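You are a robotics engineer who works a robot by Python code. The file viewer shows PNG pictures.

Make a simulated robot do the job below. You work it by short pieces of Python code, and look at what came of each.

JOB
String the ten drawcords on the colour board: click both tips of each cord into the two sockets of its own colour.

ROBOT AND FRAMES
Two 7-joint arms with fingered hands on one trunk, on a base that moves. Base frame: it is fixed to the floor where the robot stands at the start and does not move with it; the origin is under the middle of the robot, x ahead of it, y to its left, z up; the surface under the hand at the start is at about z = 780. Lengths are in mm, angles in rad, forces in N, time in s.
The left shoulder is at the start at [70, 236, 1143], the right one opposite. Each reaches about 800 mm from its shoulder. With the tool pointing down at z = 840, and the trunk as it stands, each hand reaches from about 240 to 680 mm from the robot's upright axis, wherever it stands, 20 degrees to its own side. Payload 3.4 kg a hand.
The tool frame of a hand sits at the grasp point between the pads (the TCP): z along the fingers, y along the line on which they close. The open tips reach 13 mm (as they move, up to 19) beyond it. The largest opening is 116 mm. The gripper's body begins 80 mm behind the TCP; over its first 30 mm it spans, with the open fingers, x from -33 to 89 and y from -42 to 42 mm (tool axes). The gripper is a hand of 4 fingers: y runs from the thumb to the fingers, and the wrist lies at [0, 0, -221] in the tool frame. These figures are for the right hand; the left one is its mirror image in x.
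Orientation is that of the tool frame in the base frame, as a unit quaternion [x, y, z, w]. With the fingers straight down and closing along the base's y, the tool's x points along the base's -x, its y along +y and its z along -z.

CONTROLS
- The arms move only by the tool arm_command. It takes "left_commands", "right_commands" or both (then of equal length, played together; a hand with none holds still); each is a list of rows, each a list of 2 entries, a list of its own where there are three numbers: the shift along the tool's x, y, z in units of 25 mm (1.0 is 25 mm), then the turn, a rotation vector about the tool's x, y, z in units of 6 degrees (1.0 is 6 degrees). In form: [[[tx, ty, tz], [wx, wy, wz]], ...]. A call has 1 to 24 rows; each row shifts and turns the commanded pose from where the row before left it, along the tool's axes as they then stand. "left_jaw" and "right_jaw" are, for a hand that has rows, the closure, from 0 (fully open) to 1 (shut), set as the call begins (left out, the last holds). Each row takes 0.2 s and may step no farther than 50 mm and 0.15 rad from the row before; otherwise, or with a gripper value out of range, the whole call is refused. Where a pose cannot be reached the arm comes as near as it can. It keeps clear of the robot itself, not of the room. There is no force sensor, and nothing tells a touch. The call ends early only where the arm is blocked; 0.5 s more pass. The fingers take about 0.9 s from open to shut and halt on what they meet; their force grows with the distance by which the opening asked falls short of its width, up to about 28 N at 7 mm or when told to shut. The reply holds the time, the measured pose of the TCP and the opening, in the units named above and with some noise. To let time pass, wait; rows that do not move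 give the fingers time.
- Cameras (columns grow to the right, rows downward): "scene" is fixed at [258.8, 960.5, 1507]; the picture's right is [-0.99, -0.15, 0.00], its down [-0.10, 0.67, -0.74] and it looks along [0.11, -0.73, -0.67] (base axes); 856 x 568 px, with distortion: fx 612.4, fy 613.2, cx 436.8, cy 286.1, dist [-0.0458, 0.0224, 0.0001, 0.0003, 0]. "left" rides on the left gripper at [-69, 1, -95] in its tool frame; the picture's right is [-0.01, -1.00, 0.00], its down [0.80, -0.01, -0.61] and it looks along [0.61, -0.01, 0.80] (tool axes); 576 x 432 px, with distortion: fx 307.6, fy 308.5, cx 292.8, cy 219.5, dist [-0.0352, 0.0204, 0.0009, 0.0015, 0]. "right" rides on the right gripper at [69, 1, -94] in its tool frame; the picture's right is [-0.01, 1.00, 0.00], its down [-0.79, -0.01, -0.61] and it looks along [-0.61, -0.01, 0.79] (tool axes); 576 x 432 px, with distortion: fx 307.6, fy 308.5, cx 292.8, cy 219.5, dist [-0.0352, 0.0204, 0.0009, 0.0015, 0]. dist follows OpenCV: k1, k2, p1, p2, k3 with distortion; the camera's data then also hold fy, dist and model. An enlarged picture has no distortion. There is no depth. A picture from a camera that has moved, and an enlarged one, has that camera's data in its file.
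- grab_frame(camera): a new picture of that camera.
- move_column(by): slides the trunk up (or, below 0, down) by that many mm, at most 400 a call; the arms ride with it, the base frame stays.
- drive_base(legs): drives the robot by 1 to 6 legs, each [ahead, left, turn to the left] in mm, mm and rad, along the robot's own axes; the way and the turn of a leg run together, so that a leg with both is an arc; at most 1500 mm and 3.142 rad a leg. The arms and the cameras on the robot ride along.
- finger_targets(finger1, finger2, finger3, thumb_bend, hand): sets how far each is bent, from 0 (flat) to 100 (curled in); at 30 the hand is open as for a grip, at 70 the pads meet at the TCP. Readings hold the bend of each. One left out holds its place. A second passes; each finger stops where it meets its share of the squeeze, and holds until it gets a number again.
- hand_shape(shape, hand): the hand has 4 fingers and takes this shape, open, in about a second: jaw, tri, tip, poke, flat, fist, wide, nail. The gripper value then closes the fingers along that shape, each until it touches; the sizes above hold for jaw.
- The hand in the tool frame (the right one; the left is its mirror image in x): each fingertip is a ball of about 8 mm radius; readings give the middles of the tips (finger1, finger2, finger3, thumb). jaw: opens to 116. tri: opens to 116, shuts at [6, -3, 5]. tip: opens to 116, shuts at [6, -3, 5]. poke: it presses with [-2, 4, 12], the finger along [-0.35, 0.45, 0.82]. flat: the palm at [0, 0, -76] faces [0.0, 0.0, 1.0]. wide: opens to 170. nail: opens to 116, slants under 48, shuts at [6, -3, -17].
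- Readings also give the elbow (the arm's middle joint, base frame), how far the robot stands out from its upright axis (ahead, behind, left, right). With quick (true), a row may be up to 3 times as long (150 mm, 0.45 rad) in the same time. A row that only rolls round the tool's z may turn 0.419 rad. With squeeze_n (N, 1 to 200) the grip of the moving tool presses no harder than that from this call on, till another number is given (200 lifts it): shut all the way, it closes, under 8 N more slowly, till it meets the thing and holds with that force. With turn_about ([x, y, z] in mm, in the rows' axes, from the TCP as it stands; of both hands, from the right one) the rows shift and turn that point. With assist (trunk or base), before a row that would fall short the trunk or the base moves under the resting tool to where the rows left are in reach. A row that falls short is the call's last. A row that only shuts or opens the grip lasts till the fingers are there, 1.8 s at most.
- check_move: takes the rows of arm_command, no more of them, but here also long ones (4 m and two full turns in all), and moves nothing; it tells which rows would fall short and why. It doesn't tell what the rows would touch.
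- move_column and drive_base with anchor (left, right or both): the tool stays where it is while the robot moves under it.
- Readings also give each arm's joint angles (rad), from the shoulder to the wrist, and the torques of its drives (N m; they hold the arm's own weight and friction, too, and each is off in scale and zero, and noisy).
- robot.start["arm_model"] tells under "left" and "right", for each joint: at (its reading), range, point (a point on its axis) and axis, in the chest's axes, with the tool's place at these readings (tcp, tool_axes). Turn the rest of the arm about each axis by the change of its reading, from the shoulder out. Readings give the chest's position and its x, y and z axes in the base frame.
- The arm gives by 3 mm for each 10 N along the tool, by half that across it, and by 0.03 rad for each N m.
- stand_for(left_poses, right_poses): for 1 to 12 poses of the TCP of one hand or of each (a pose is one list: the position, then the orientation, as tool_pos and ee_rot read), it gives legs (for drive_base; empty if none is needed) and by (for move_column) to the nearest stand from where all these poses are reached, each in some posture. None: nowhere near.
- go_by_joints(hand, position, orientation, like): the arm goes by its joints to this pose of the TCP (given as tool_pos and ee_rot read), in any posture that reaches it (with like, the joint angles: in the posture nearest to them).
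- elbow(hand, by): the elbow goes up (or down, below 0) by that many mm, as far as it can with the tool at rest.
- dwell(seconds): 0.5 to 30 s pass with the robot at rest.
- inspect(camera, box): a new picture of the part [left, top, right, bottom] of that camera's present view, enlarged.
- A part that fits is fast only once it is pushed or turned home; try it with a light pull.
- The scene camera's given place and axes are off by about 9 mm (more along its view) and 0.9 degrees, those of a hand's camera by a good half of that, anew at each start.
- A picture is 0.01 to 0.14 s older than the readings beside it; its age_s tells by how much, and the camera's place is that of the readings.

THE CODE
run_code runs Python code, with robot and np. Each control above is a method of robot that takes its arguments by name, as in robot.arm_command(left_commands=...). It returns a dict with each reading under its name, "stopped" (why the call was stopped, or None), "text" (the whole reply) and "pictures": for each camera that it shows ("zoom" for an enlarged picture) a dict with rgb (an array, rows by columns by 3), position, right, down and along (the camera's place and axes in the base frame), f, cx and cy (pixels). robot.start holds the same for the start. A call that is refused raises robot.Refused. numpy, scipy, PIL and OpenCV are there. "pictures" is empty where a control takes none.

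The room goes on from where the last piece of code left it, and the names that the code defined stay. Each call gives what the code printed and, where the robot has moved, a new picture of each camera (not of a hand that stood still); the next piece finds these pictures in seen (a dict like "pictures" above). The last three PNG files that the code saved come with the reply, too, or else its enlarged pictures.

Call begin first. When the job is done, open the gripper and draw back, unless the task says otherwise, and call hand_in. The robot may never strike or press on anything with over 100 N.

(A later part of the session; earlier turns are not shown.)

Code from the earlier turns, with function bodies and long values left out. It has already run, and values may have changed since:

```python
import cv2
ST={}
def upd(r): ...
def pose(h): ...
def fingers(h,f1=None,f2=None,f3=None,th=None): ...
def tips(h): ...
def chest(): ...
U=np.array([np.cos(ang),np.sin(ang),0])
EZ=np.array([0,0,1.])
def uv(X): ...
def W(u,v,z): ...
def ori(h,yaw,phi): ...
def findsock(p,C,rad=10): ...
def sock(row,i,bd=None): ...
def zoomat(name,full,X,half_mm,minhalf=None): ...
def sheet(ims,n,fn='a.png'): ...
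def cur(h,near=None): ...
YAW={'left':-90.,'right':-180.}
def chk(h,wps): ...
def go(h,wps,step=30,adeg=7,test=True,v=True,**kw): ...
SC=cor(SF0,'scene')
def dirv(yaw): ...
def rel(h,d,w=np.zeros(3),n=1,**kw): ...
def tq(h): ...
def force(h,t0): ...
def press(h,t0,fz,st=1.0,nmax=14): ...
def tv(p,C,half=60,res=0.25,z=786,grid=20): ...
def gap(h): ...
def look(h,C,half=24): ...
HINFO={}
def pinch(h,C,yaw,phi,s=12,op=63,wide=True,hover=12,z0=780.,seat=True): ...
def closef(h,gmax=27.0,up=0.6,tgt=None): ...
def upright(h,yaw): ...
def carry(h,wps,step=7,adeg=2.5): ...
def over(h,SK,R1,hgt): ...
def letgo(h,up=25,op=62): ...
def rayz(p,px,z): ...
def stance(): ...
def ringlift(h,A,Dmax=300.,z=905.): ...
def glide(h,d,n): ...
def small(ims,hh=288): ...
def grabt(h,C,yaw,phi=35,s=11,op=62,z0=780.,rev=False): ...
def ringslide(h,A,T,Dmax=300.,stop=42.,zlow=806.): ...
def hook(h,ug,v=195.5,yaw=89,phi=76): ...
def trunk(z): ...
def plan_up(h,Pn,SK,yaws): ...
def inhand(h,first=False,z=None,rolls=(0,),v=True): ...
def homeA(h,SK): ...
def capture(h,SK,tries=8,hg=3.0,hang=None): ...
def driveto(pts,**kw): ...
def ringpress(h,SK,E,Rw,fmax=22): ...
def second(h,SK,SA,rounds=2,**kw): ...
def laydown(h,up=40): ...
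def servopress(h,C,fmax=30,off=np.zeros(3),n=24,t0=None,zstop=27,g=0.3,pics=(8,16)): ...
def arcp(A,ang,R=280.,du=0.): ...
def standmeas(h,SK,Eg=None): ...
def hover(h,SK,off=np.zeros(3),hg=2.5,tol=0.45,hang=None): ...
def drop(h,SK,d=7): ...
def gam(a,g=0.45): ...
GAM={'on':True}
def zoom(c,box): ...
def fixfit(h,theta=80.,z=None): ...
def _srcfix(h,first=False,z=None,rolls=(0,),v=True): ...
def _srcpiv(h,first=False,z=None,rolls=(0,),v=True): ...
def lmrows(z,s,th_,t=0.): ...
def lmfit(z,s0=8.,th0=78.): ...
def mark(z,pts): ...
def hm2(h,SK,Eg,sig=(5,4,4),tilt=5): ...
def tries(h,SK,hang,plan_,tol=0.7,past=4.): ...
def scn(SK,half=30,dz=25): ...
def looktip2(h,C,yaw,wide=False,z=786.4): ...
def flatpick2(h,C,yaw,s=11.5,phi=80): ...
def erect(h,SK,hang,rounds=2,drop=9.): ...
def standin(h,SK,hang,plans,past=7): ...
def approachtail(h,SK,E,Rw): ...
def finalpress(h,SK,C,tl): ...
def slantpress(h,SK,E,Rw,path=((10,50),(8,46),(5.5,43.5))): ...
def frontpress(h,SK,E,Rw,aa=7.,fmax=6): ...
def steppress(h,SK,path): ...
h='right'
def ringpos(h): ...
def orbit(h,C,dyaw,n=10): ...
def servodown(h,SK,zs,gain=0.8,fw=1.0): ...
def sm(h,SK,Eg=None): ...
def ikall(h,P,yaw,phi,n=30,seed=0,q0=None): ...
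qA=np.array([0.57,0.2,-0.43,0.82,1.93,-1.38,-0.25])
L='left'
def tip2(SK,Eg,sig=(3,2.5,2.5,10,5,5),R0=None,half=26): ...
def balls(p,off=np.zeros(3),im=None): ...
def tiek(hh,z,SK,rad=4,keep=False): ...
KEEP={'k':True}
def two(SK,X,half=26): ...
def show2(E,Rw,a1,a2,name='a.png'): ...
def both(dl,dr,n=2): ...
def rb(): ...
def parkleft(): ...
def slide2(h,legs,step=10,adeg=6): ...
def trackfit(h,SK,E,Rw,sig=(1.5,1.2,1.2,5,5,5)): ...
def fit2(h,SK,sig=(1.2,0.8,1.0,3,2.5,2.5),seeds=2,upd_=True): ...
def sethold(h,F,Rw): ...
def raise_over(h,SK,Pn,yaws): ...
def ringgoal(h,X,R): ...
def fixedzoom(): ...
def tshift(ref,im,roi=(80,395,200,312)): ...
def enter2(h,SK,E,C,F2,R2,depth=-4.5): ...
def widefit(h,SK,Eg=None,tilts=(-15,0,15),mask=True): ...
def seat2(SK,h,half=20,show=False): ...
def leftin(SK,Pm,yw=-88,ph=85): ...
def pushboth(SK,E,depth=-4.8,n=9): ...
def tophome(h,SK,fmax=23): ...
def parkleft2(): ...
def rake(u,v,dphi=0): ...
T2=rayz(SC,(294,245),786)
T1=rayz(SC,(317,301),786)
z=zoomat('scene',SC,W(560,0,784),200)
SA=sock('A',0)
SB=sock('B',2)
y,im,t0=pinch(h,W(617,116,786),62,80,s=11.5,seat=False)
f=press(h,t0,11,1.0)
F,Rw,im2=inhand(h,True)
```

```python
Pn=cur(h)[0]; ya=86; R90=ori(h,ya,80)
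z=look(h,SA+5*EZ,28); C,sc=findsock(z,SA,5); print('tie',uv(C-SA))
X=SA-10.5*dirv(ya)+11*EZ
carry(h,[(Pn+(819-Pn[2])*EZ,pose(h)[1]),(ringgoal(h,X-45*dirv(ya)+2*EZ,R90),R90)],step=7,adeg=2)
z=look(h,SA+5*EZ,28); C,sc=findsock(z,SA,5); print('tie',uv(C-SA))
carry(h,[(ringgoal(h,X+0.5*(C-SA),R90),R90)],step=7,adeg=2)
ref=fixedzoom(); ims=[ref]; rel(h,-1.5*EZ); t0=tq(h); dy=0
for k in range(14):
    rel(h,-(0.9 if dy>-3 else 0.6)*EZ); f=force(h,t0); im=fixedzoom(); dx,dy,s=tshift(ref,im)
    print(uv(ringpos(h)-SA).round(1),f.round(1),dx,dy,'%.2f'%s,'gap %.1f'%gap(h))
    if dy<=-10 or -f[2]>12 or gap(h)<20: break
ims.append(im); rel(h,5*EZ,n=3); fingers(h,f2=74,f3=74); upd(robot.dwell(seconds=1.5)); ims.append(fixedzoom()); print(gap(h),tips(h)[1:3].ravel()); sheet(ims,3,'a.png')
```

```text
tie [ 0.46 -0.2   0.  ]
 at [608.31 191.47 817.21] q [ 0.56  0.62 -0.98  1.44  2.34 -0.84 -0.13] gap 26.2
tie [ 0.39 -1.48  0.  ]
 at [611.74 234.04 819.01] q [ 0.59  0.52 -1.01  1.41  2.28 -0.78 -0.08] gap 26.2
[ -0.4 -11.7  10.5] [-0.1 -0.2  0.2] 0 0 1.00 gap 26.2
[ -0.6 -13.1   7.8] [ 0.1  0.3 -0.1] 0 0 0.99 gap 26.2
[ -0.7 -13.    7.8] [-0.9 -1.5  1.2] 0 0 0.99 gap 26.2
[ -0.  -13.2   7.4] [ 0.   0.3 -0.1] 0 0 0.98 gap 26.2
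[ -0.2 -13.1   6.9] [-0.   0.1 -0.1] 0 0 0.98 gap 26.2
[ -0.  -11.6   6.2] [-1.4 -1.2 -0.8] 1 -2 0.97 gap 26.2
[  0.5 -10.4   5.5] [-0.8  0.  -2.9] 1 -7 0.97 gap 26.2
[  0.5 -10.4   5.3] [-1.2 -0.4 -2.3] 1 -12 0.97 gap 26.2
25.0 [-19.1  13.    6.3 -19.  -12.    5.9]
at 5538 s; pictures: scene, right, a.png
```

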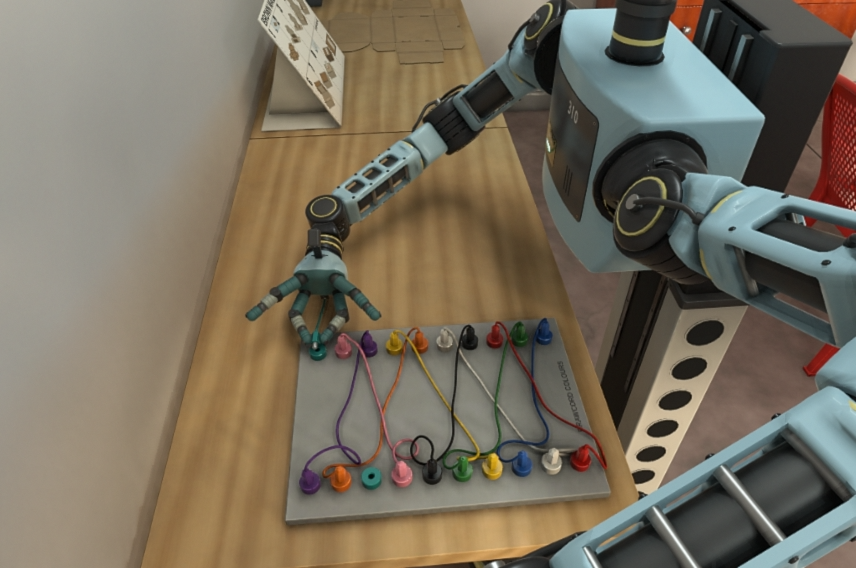

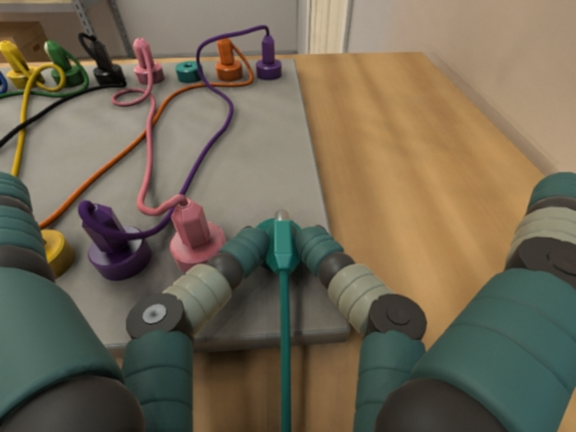

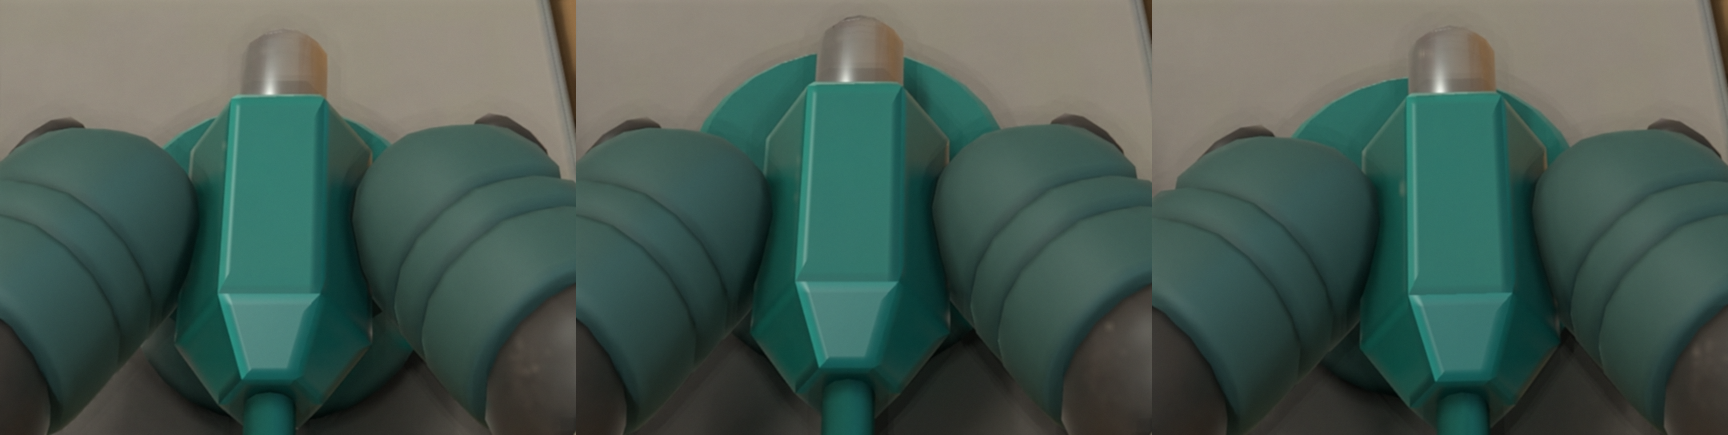

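```python
Pn=W(608,200,858)
carry(h,[(W(610,215,830),pose(h)[1]),(Pn,pose(h)[1])],step=7)
F,Rw,im=inhand(h,True)
via,yw=plan_up(h,Pn,SA,(45,135,165))
carry(h,[(Pn,ori(h,*v_)) for v_ in via]+[(Pn,upright(h,yw))],step=6,adeg=2.2); YAW[h]=yw
R1=upright(h,yw); Po=over(h,SA,R1,10); Pm=Po.copy(); Pm[2]=858
carry(h,[(Pm,R1),(Po,R1)],step=7,adeg=2)
GAM['on']=True
E,C,F2,R2,ims=fit2(h,SA); sheet([im]+ims[:1]+[cv2.resize(ims[1],(576,382))],3,'a.png')
```

```text
at [607.88 199.34 857.71] q [ 0.6   0.66 -0.98  1.56  2.31 -0.79 -0.  ] gap 25.0
 held: s -10.5 t -0.3 theta 80.2 roll 1.1 gap 25.0
 way [(45, 20)] 45
 at [606.94 200.21 857.95] q [ 1.45 -0.04 -1.65  1.06  1.51 -1.63  1.9 ] gap 25.0
 at [610.56 248.54 838.19] q [ 1.4  -0.29 -1.65  0.71  1.47 -1.6   1.8 ] gap 25.0
 pin-hole [1.21 0.78 9.41] axis [0.02 0.  ] sc 4.54 | held says [ 1.2   0.86 10.09] [0. 0.] tie [-0.12 -2.79] gap 25.0
at 5554 s; pictures: scene, right, a.png
```

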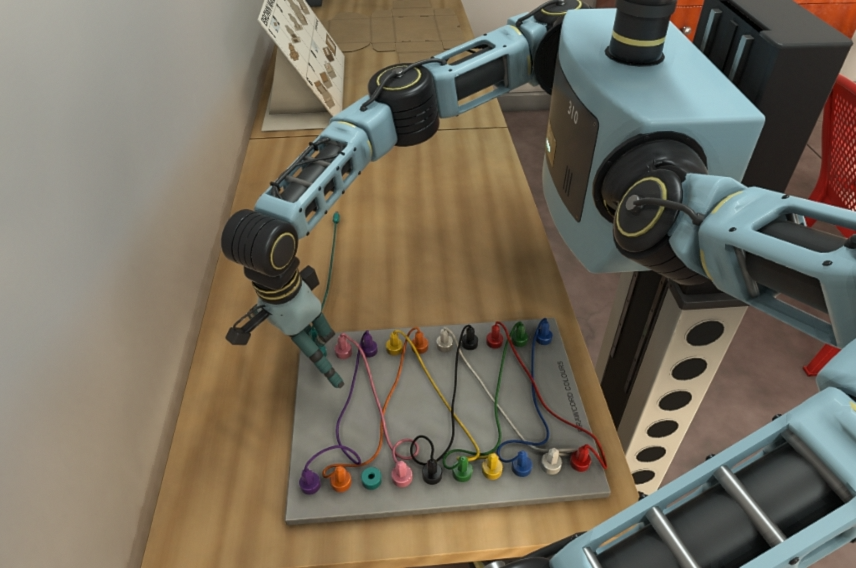

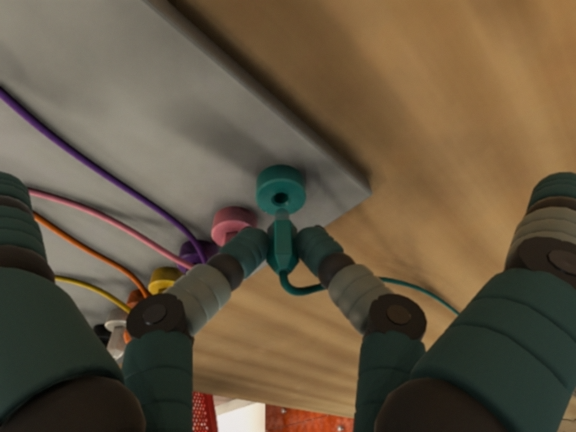

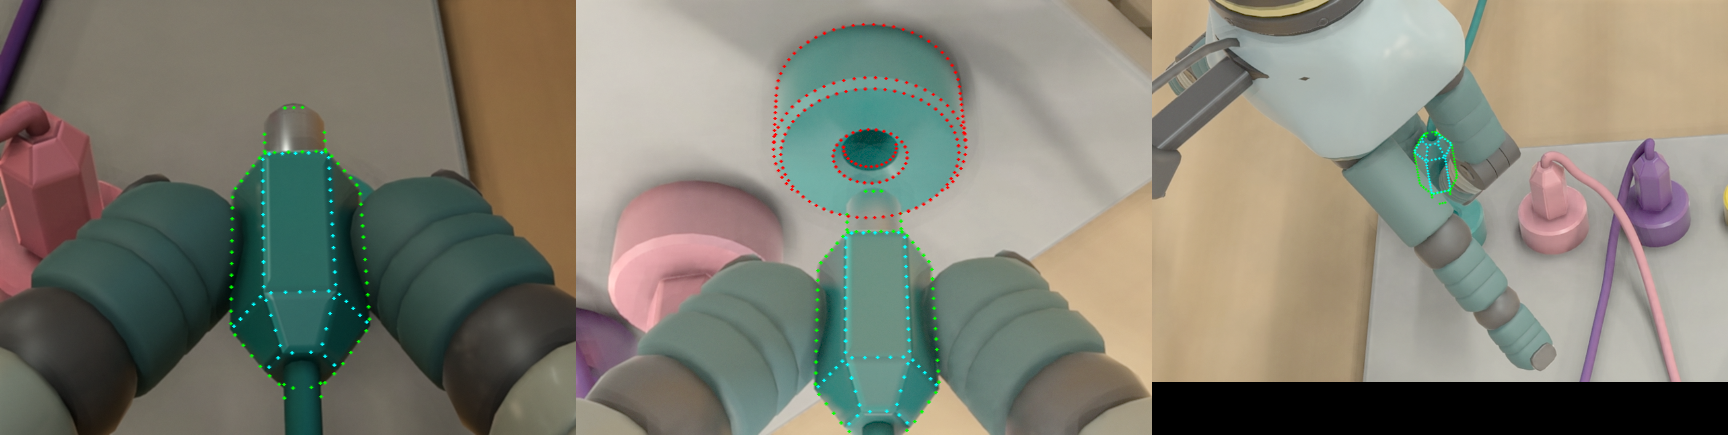

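```python
def enter3(h,SK,E,C,F2,R2,depth=-3.8):
    sethold(h,F2,R2); b=0.7*dirv(YAW[h])
    for k in range(3):
        glide(h,C+b+2.0*EZ-E,5); E,C,F2,R2,ims=fit2(h,SK,sig=(0.4,0.4,0.4,1.2,1.2,1.2),seeds=1)
        if np.linalg.norm((E-C-b)[:2])<0.7: break
    sethold(h,F2,R2); t0=tq(h); out=[ims[0]]
    for k in range(9):
        e=(E-C-b)*np.array([1,1,0]); lean=R2[:,0]*np.array([1,1,0])
        d=-1.3*EZ+(-0.5*e if (E-C)[2]>-0.5 else np.clip(9*lean,-0.5,0.5))
        glide(h,d,2); f=force(h,t0)
        E,C,F2,R2,ims=fit2(h,SK,sig=(0.8,0.6,0.6,2,2,2),seeds=1); print('   f',f.round(1)); sethold(h,F2,R2); out.append(ims[0])
        if gap(h)<22.5 or -f[2]>6.5 or (E-C)[2]<depth or R2[2,0]>-0.985: break
    sheet(small(out[:1]+out[-3:]),4,'a.png'); return E,C,F2,R2
E,C,F2,R2=enter3(h,SA,E,C,F2,R2)
```

```text
pin-hole [1.15 0.84 3.26] axis [0.03 0.01] sc 4.50 | held says [0.97 0.83 3.41] [0.02 0.  ] tie [-0.51 -0.4 ] gap 25.0
 pin-hole [0.58 0.56 1.9 ] axis [ 0.01 -0.  ] sc 4.38 | held says [0.36 0.42 1.6 ] [0.02 0.  ] tie [ 0.22 -1.56] gap 25.0
 pin-hole [0.47 0.84 0.97] axis [0.03 0.01] sc 4.44 | held says [0.05 0.43 1.07] [ 0.01 -0.  ] tie [ 0.34 -1.02] gap 25.0
   f [-0.2 -1.1 -0.1]
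 pin-hole [ 0.44  0.29 -0.72] axis [0.03 0.01] sc 4.38 | held says [ 0.65  0.75 -0.45] [0.03 0.01] tie [ 0.75 -2.22] gap 25.0
   f [ 0.1 -0.7 -1.1]
 pin-hole [ 0.8   0.7  -1.11] axis [0.02 0.01] sc 4.55 | held says [ 0.63  0.23 -1.51] [0.03 0.  ] tie [-0.48 -1.76] gap 25.0
   f [-0.1 -0.1 -1.6]
 pin-hole [ 1.25  1.1  -1.59] axis [ 0.01 -0.  ] sc 4.23 | held says [ 1.    0.75 -2.43] [0.02 0.01] tie [ 0.23 -2.24] gap 25.0
   f [-0.1 -0.3 -3. ]
 pin-hole [ 1.29  1.18 -1.75] axis [-0.02 -0.03] sc 4.29 | held says [ 1.53  1.32 -2.36] [ 0.01 -0.  ] tie [ 0.14 -2.08] gap 25.0
   f [ 0.3  0.1 -3.3]
 pin-hole [ 1.16  1.01 -2.16] axis [-0.03 -0.04] sc 4.39 | held says [ 1.41  1.12 -2.15] [-0.02 -0.03] tie [-0.21 -2.59] gap 25.0
   f [ 0.3 -1.4 -3.9]
 pin-hole [ 0.6   0.46 -3.78] axis [-0.01 -0.01] sc 4.28 | held says [ 1.26  0.87 -2.95] [-0.03 -0.04] tie [-0.23 -3.28] gap 25.0
   f [ 0.3 -0.4 -5.3]
 pin-hole [ 1.18  0.99 -3.76] axis [-0.03  0.  ] sc 4.09 | held says [ 0.87 -0.37 -5.13] [-0.01 -0.01] tie [-0.15 -2.57] gap 25.6
   f [ 0.4 -0.1 -6. ]
 pin-hole [ 1.18  1.09 -3.83] axis [-0.04 -0.02] sc 4.30 | held says [ 0.96  1.3  -4.7 ] [-0.03  0.01] tie [-1.46 -2.02] gap 25.6
   f [-0.3 -0.5 -5.6]
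at 5562 s; pictures: scene, right, a.png
```

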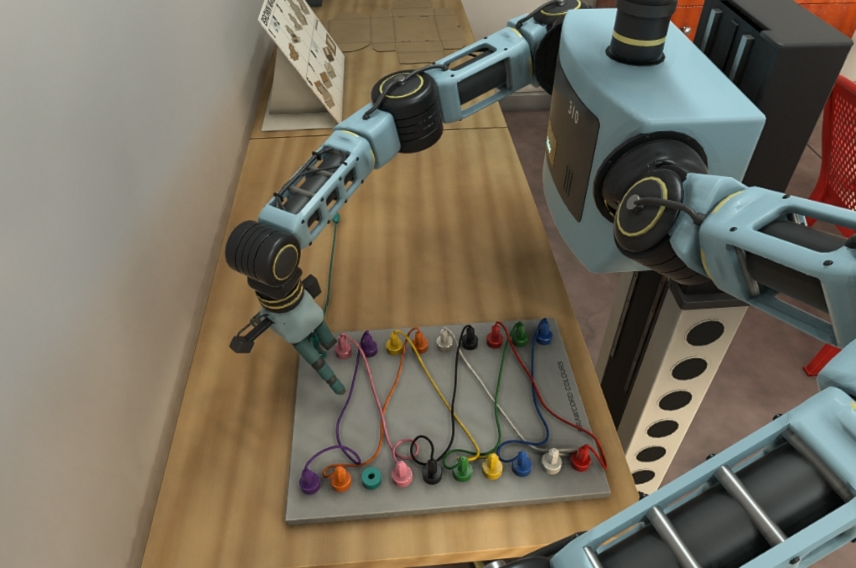

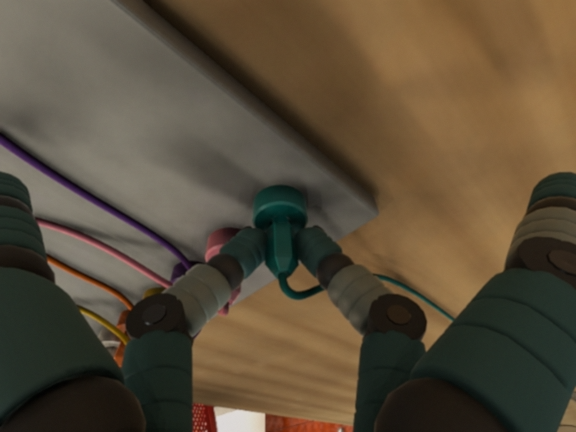

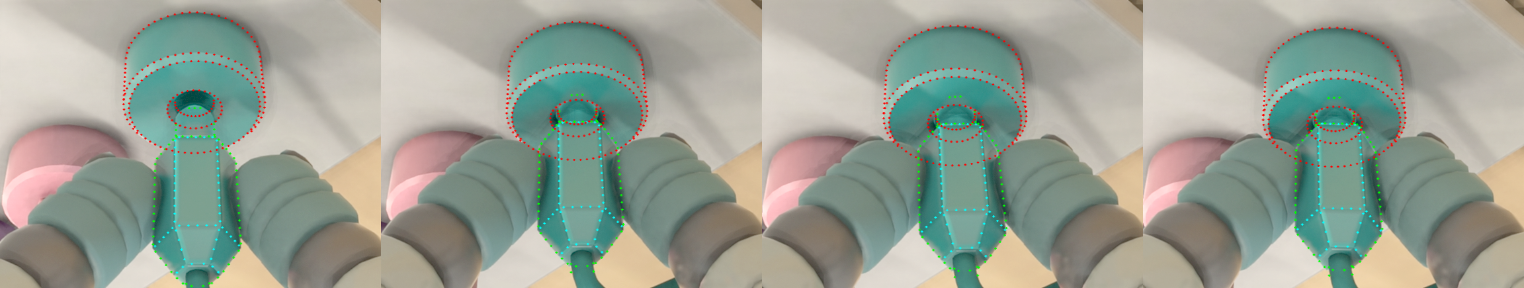

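```python
fingers(h,f2=63,f3=63); rel(h,SA+62*EZ-ringpos(h),n=5)
go(h,[(SA+64*EZ,90,2)],step=12,v=False); fingers(h,f2=74,f3=74)
z=look(h,SA+12*EZ,30); C,sc=findsock(z,SA,4); print(uv(C-SA)); i0=z['rgb']
rel(h,C+44*EZ-ringpos(h),n=3); rel(h,-2*EZ)
log,ims=servopress(h,C,fmax=23,pics=())
rel(h,30*EZ,n=4); fingers(h,f2=60,f3=60)
go(h,[(SA+W(0,-30,90)-W(0,0,0),90,10),(SA+W(-5,-75,50)-W(0,0,0),90,78)],v=False)
F,Rw,im2=seat2(SA,h)
sheet([i0,ims[-1],look(h,SA+10*EZ,20)['rgb']],3,'a.png')
```

```text
[1.78 2.85 0.  ]
[[ -0.8   0.9  40.8   0.    0.    0.   12.4]
 [ -0.6   1.4  39.1  -0.1  -0.    0.   12.4]
 [ -1.2  -0.7  38.2  -0.6  -2.   -0.7  12.4]
 [  1.2   1.1  37.5  -0.3  -0.3  -0.8  12.4]
 [  0.5   1.3  36.5  -0.8  -1.9  -1.6  12.4]
 [  0.4  -0.9  35.    0.2  -0.5  -3.9  12.1]
 [ -0.5   0.6  35.6  -0.4  -1.1  -3.4  12.1]
 [ -1.2   0.   34.9  -0.   -0.   -5.5  12.1]
 [  0.8   0.4  33.4  -0.1  -1.3  -5.2  11.3]
 [  0.4   0.4  32.    0.1  -1.   -5.9  11.3]
 [  1.   -0.8  32.3  -0.3  -1.7  -5.8  11.3]
 [  0.3   0.6  30.4   0.5  -0.   -6.5  11.3]
 [  0.2   0.7  30.2  -0.   -1.7  -7.5  11.3]
 [ -0.1   0.4  30.   -0.   -1.  -13.2  11.3]
 [ -0.1  -0.2  30.   -0.   -2.  -15.7  11.3]
 [ -0.1  -0.1  29.8   0.6  -1.8 -18.2  11.3]
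 [ -0.1   0.   29.7  -0.5  -1.8 -20.9  11.3]
 [ -0.3   0.2  29.7  -0.6  -1.5 -23.8  11.3]]
 shoulder [ 0.42 -0.74  1.5 ] axis [0.07 0.01] sc 3.72
at 5583 s; pictures: scene, right, a.png
```

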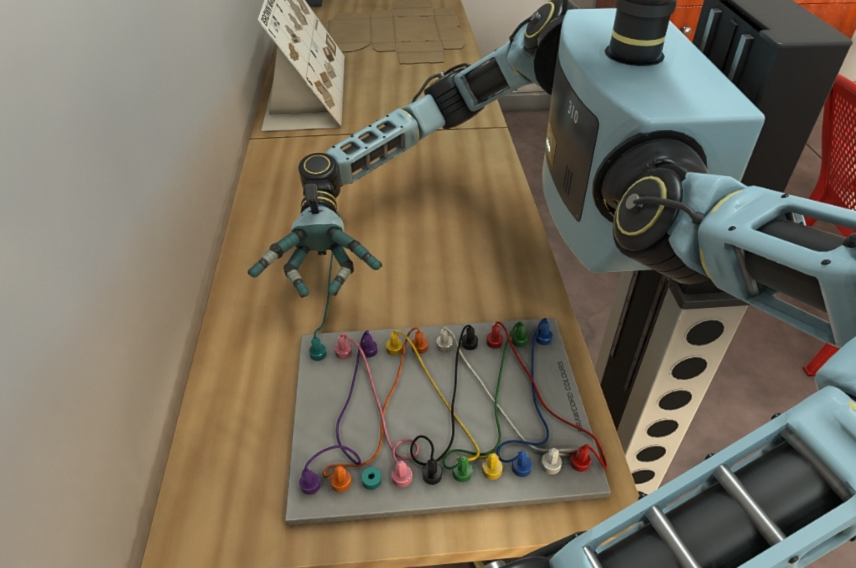

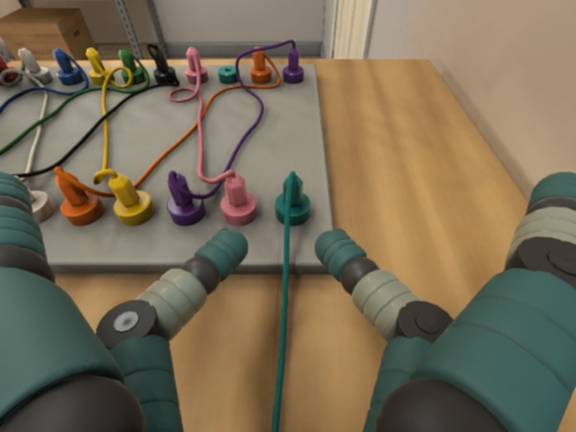

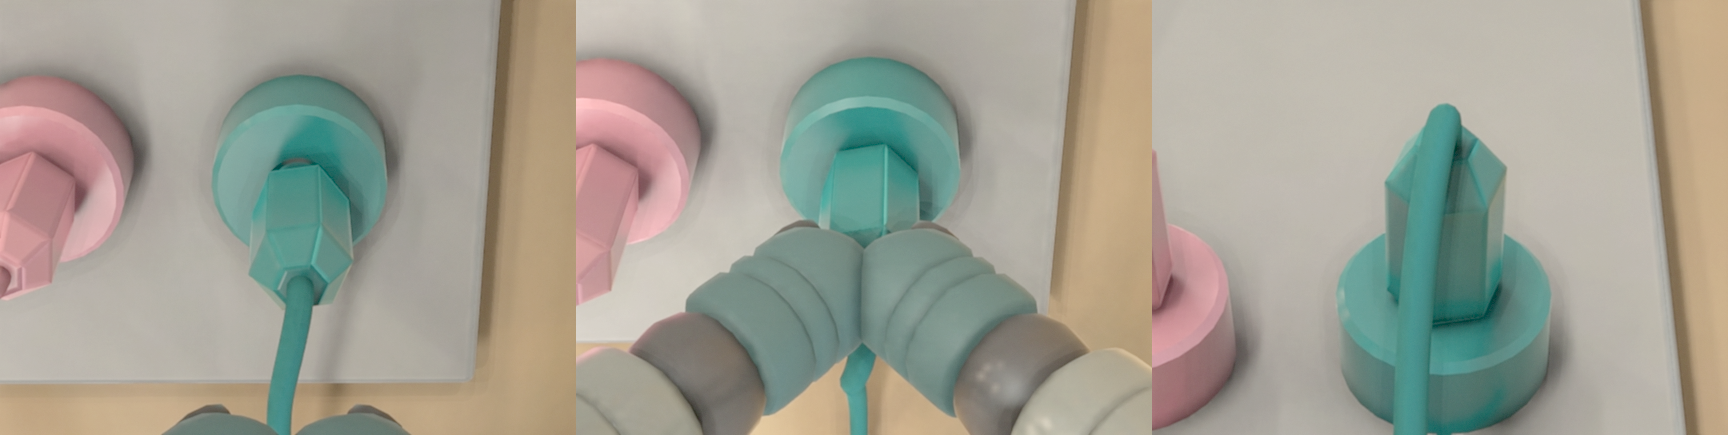

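```python
GAM['on']=False
T=rayz(SC,(336,218),786); print(uv(T))
ims=hook(h,604); sheet(ims,3,'a.png')
```

```text
[ 595.72 -106.83  786.  ]
 cord at u 607.5 contrast 65
 press 6 [609.18 187.03 786.28] [ 0.74  2.   -5.01]
 at [609.   190.46 787.38] [ 0.65  0.95 -0.19]
 closed 0 [-18.1   6.6   1.9 -17.9  -5.6   3. ]
 gap 12.2
 gap 12.2
at 5598 s; pictures: scene, right, a.png
```

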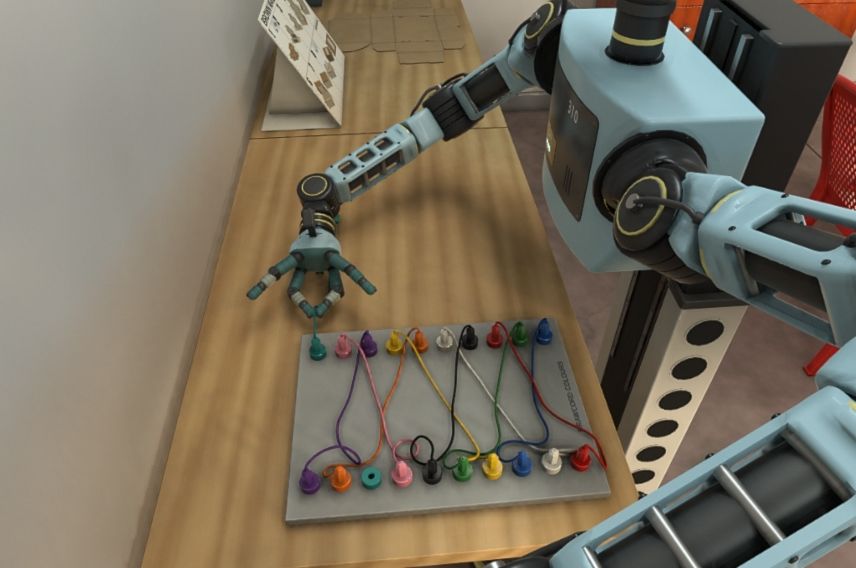

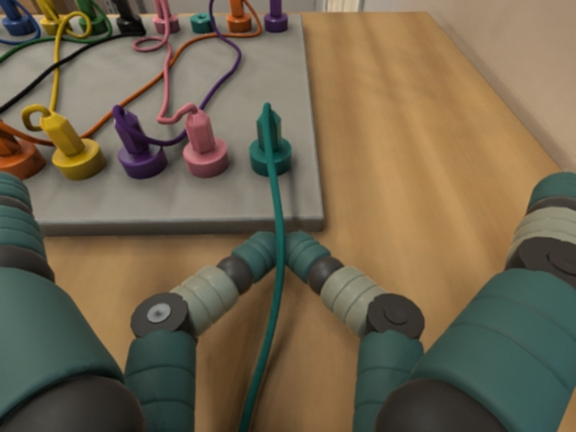

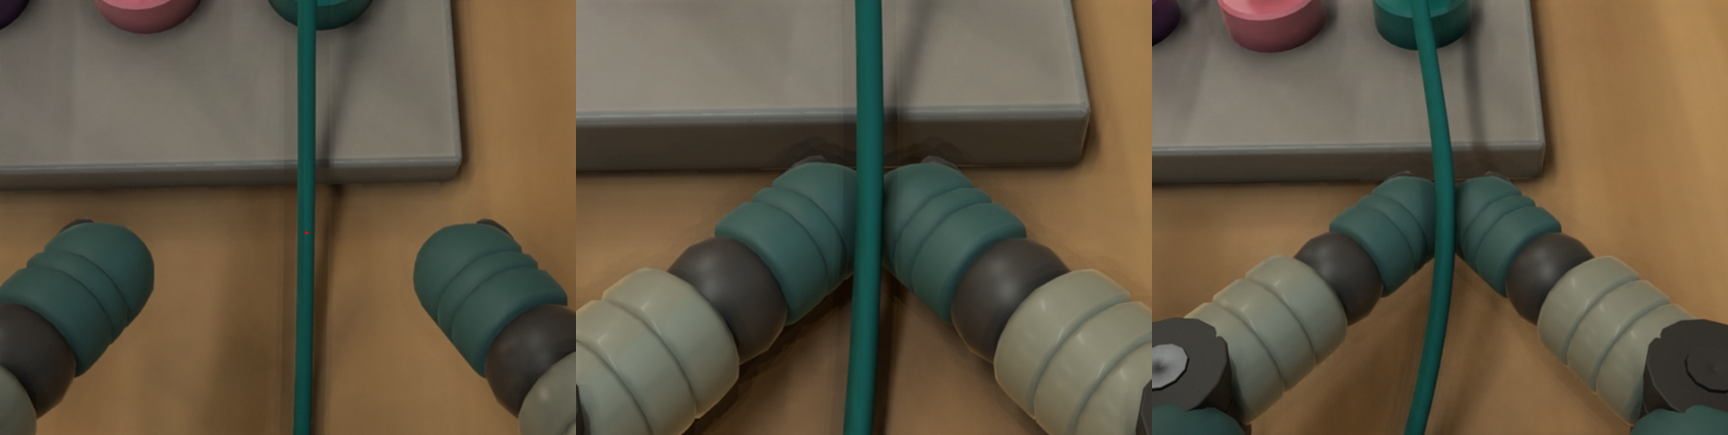

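```python
ims=ringslide(h,SA,T); i3=ringlift(h,SA); sheet(ims+[i3],3,'a.png'); print(gap(h))
print([l for l in ST['text'].split('\n') if 'stands' in l or 'ahead' in l])
```

```text
gaps 12.2 12.2 L 356
right pinch [598.46 -37.93 904.69] err [ 0.29  2.23 -0.31] yaw 87.5 phi 14.8 q [ 1.36  1.07 -1.38  1.88  1.65 -1.41  0.83] elb [ 363. -275. 1122.]
12.2
['stands out: [565.0, 263.0, 701.0, 530.0]']
at 5610 s; pictures: scene, right, a.png
```

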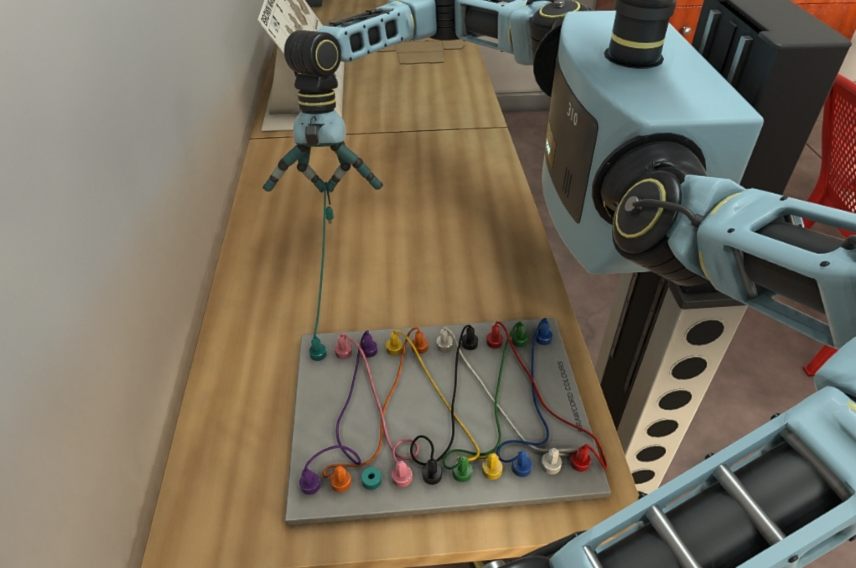

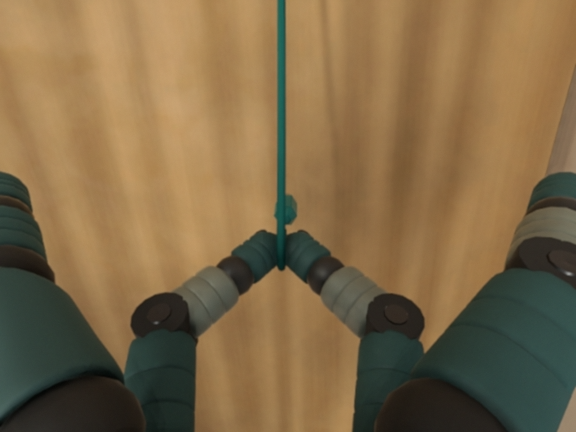

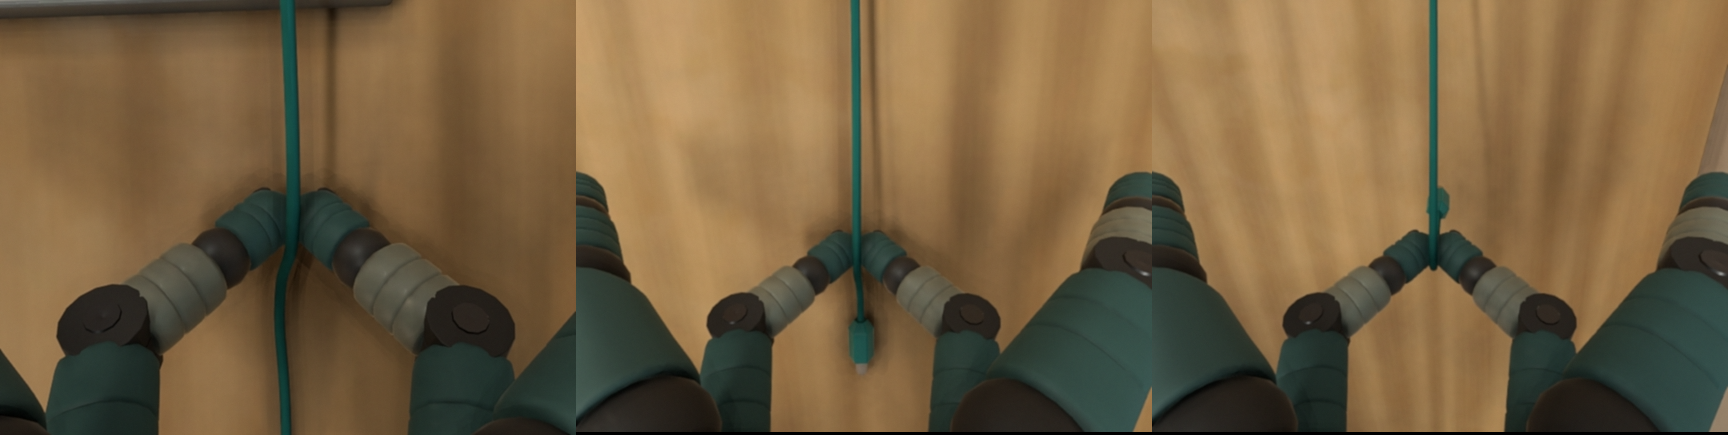

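```python
trunk(1290); AT=SA+26*EZ
def onsph(u,v,R=278.):
    d=W(u,v,0)-AT; d[2]=0; return AT+d+np.sqrt(R*R-d@d)*EZ
wp=[(arcp(SA,30,278),90,8),(arcp(SA,50,278),105,0),(arcp(SA,70,278),140,0),(arcp(SA,90,278),190,0),(onsph(600,275),250,0),(onsph(530,335),280,0)]
go(h,wp,step=10,adeg=4); print(gap(h))
driveto([(50,240,32),(-42,378,32)],anchor='right'); print(gap(h),stance())
```

```text
chest z 1291
right pinch [ 528.16  334.51 1085.15] err [-1.84 -0.49  1.33] yaw 280.3 phi -0.4 q [ 1.53 -0.12 -1.49  1.37  1.52 -1.64 -1.84] elb [ 477.   13. 1289.]
12.2
 base 50 240 32 pinch [ 528.32  334.98 1085.33] q [ 1.5   0.9  -1.44  1.91  1.55 -1.65 -1.75]
 base -42 374 32 pinch [ 527.31  335.35 1084.53] q [ 1.44  1.27 -1.38  1.82  1.55 -1.64 -2.21]
12.2 (array([-41.74, 374.31]), np.float64(0.5594179169648109))
at 5644 s; pictures: scene, right, left
```

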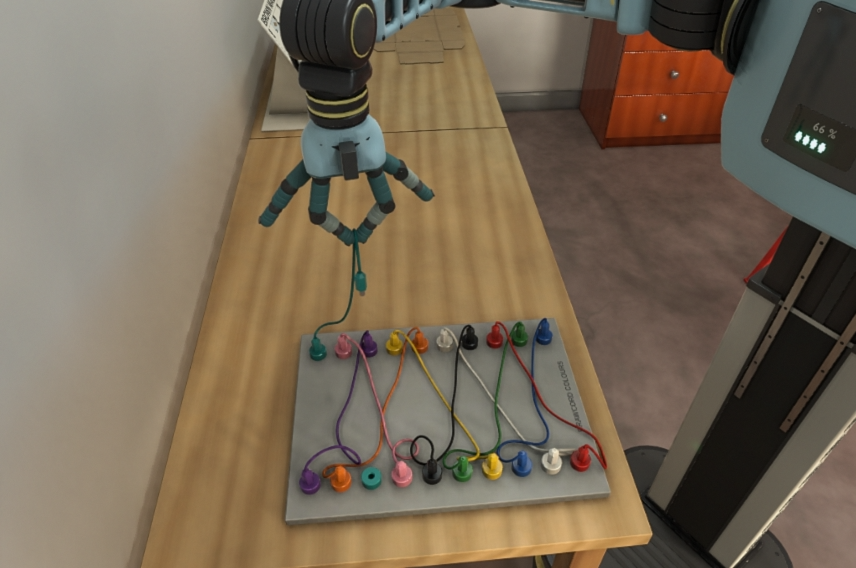

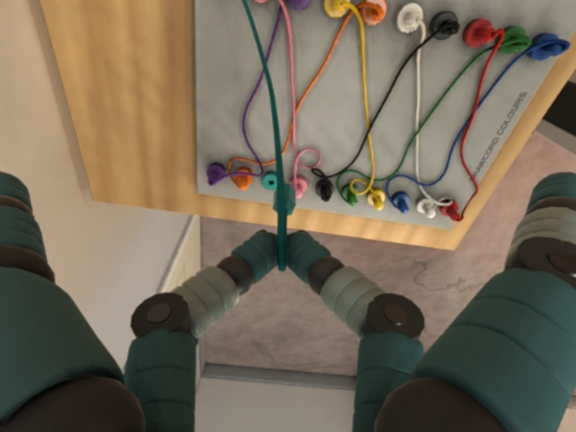

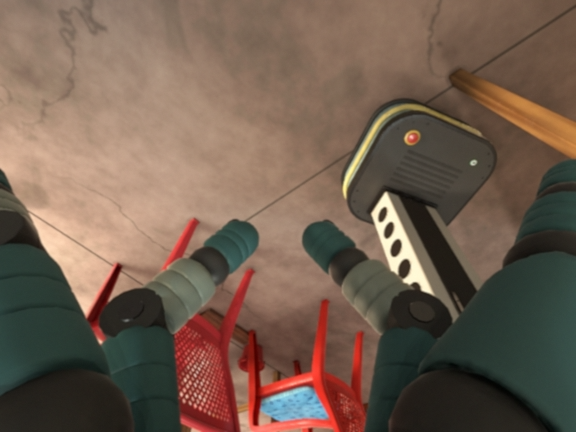

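```python
driveto([(-48,450,4)],anchor='right'); print(stance(),gap(h))
wp=[(onsph(525,400,276),280,0),(onsph(522,445,268),280,0)]
go(h,wp,step=10,adeg=4); trunk(1200)
wp=[(SB+W(0,-7,135)-W(0,0,0),278,0)]; print(chk(h,wp),chk(h,wp+[(SB+W(0,0,26)-W(0,0,0),278,0)]))
print(ikall(L,SB+12*EZ,-82,80,q0=qA))
```

```text
base -48 449 4 pinch [ 527.58  330.37 1085.51] q [ 1.5   0.54 -1.4   1.26  1.47 -1.68 -2.54]
(array([-48.38, 448.65]), np.float64(0.06741791696481086)) 12.2
right pinch [522.97 445.47 989.81] err [ 0.97  0.47 -2.29] yaw 279.8 phi -0.0 q [ 1.35  0.2  -1.46  1.    1.35 -1.51 -2.45] elb [ 304.  210. 1240.]
 chest z 1200
(True, 'every row is in reach') (True, 'every row is in reach')
[]
at 5660 s; pictures: scene, right, left
```

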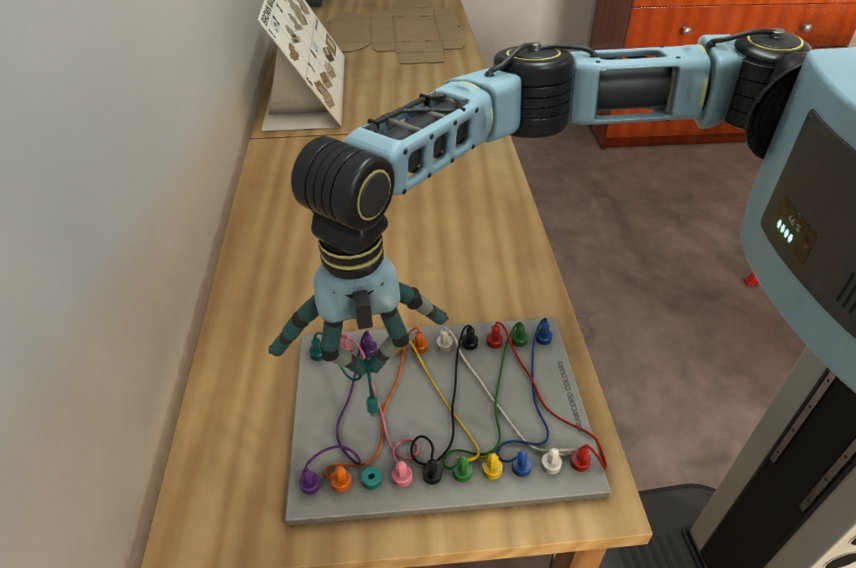

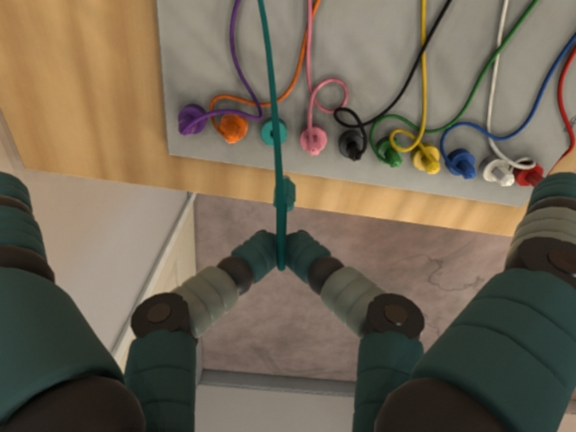

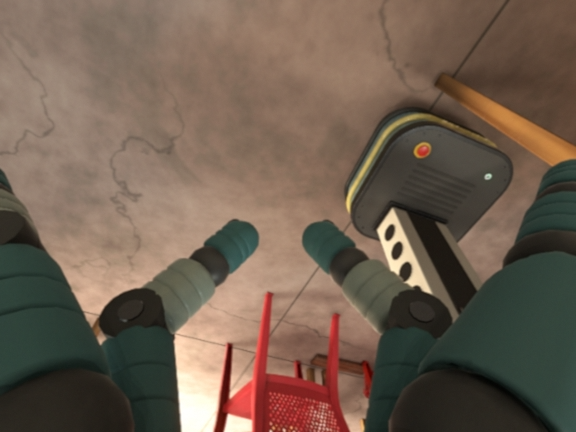

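```python
go(h,wp,step=8); trunk(1105); print(uv(ringpos(h)-SB),ST['right_joint angles'])
for yw,ph in ((-82,80),(-80,78),(-86,82)):
    for zz in (12,45): print(yw,ph,zz,ikall(L,SB+zz*EZ,yw,ph,q0=qA))
print(chk(h,[(SB+W(0,-7,100)-W(0,0,0),278,0),(SB+W(0,0,26)-W(0,0,0),278,0)]))
z=look(h,SB+20*EZ,45); z2=zoomat('scene',SC,SB+45*EZ,70); sheet([z['rgb'],z2['rgb']],2,'a.png')
```

```text
right pinch [531.67 461.52 941.  ] err [0.3  0.42 0.01] yaw 278.3 phi 0.0 q [ 1.45  0.13 -1.44  0.92  1.4  -1.58 -2.44] elb [ 309.  232. 1169.]
 chest z 1108
[  1.02  -5.51 138.11] [1.599, 0.11, -1.379, 0.892, 1.471, -1.735, -2.445]
-82 80 12 [(np.float64(0.5626184047009907), array([ 0.74,  0.16, -0.52,  0.87,  1.86, -1.22, -0.01]), array([204., 735., 923.]))]
-82 80 45 [(np.float64(0.6031231689405512), array([ 0.74,  0.2 , -0.53,  0.99,  1.86, -1.2 ,  0.1 ]), array([202., 746., 925.]))]
-80 78 12 [(np.float64(0.5925086662337646), array([ 0.71,  0.19, -0.54,  0.96,  1.83, -1.16,  0.06]), array([197., 742., 918.]))]
-80 78 45 [(np.float64(0.6300088575591307), array([ 0.72,  0.23, -0.55,  1.07,  1.82, -1.14,  0.17]), array([197., 752., 921.]))]
-86 82 12 [(np.float64(0.5045684428113801), array([ 0.83,  0.1 , -0.5 ,  0.66,  1.9 , -1.33, -0.13]), array([222., 721., 942.]))]
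-86 82 45 [(np.float64(0.557391723870129), array([ 0.81,  0.16, -0.52,  0.83,  1.91, -1.3 , -0.  ]), array([217., 734., 938.]))]
(True, 'every row is in reach')
at 5669 s; pictures: scene, right, left, a.png
```

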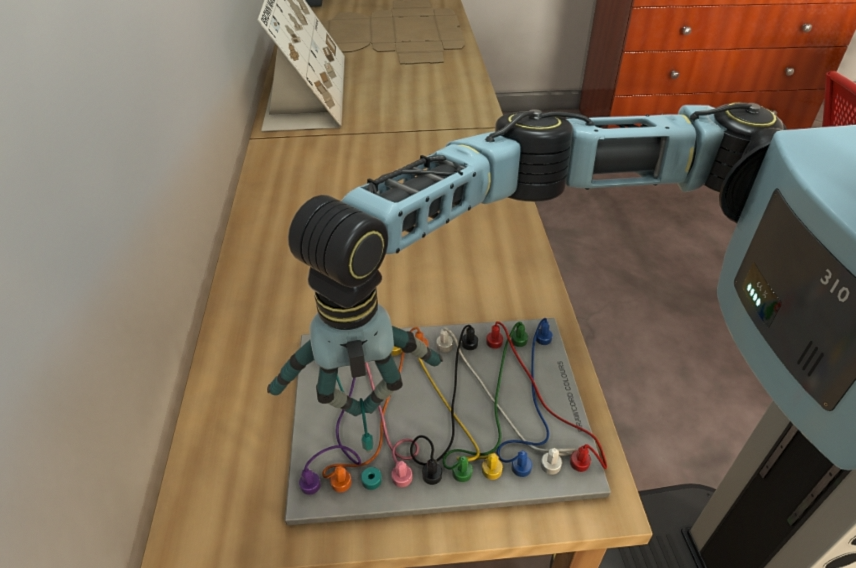

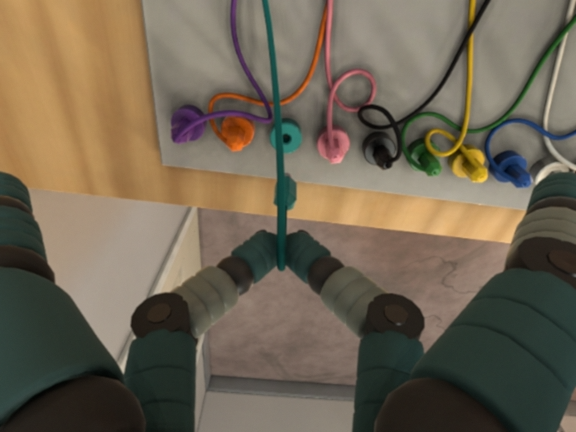

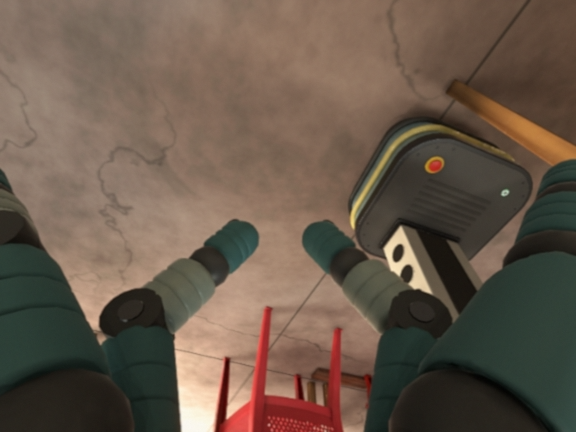

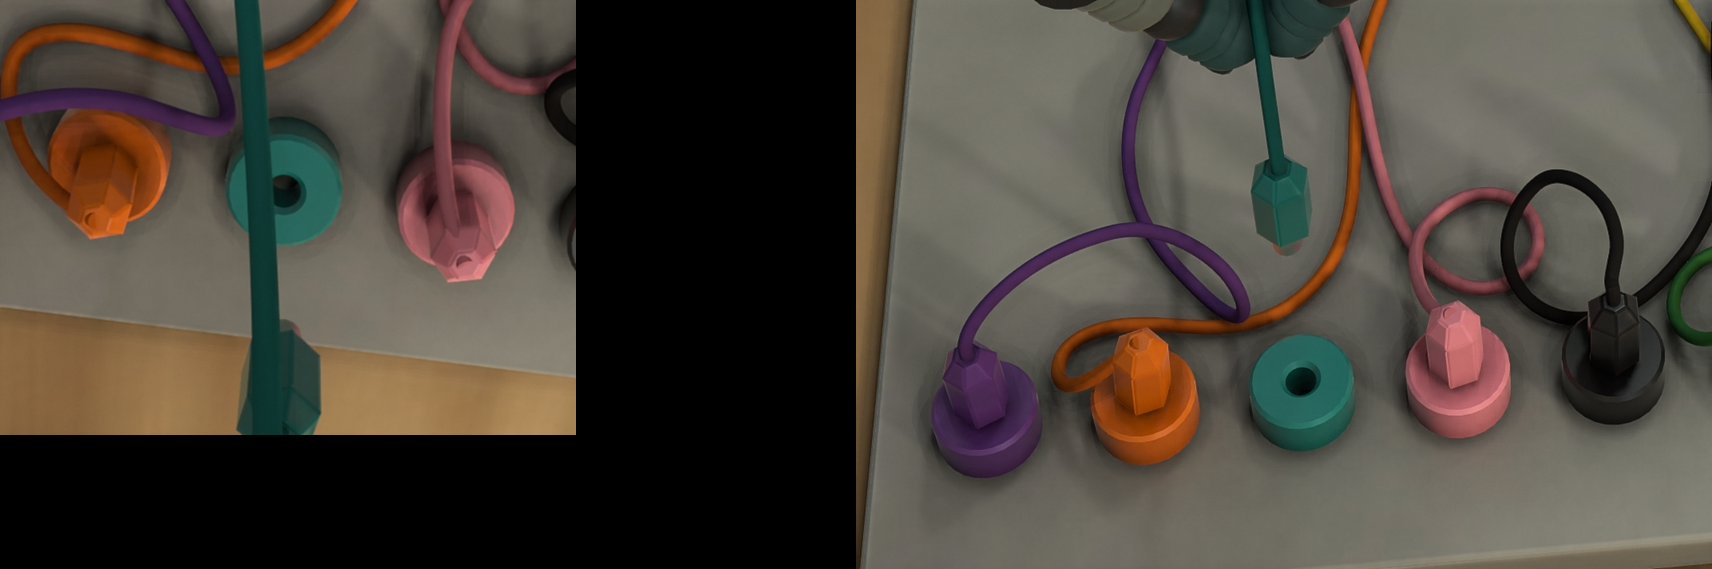

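```python
leftin(SB,W(400,800,930),yw=-85,ph=82)
GAM['on']=True
KEEP['k']=False; TIE={'right':W(0,0.5,0)-W(0,0,0),'left':W(-0.5,3.5,0)-W(0,0,0)}
glide(h,-25*EZ,12); upd(robot.dwell(seconds=5))
E,Rw,sc,a1,a2=tip2(SB,SB+30*EZ,sig=(7,3,3,10,4,4),half=34); show2(E,Rw,a1,a2); print(uv(ringpos(h)-SB),gap(L),chest()[0][2])
```

```text
[(np.float64(0.6942096618866391), array([-0.1 ,  0.83,  0.42,  1.82,  1.93, -1.31,  0.53]), array([  0., 902., 930.]))]
left pinch [526.72 529.14 851.56] err [0.58 1.26 0.57] yaw -85.2 phi 82.1 q [ 0.78  0.33 -0.56  0.93  2.04 -1.34  0.01] elb [202. 778. 932.]
  pin [-0.5  0.1 33.4] axis [-0.    0.02] sc 4.53 ties [-0.64  3.08] [0.47 2.22]
[  0.15  -5.7  113.01] 35.5 1104.2
at 5687 s; pictures: scene, right, left, a.png
```

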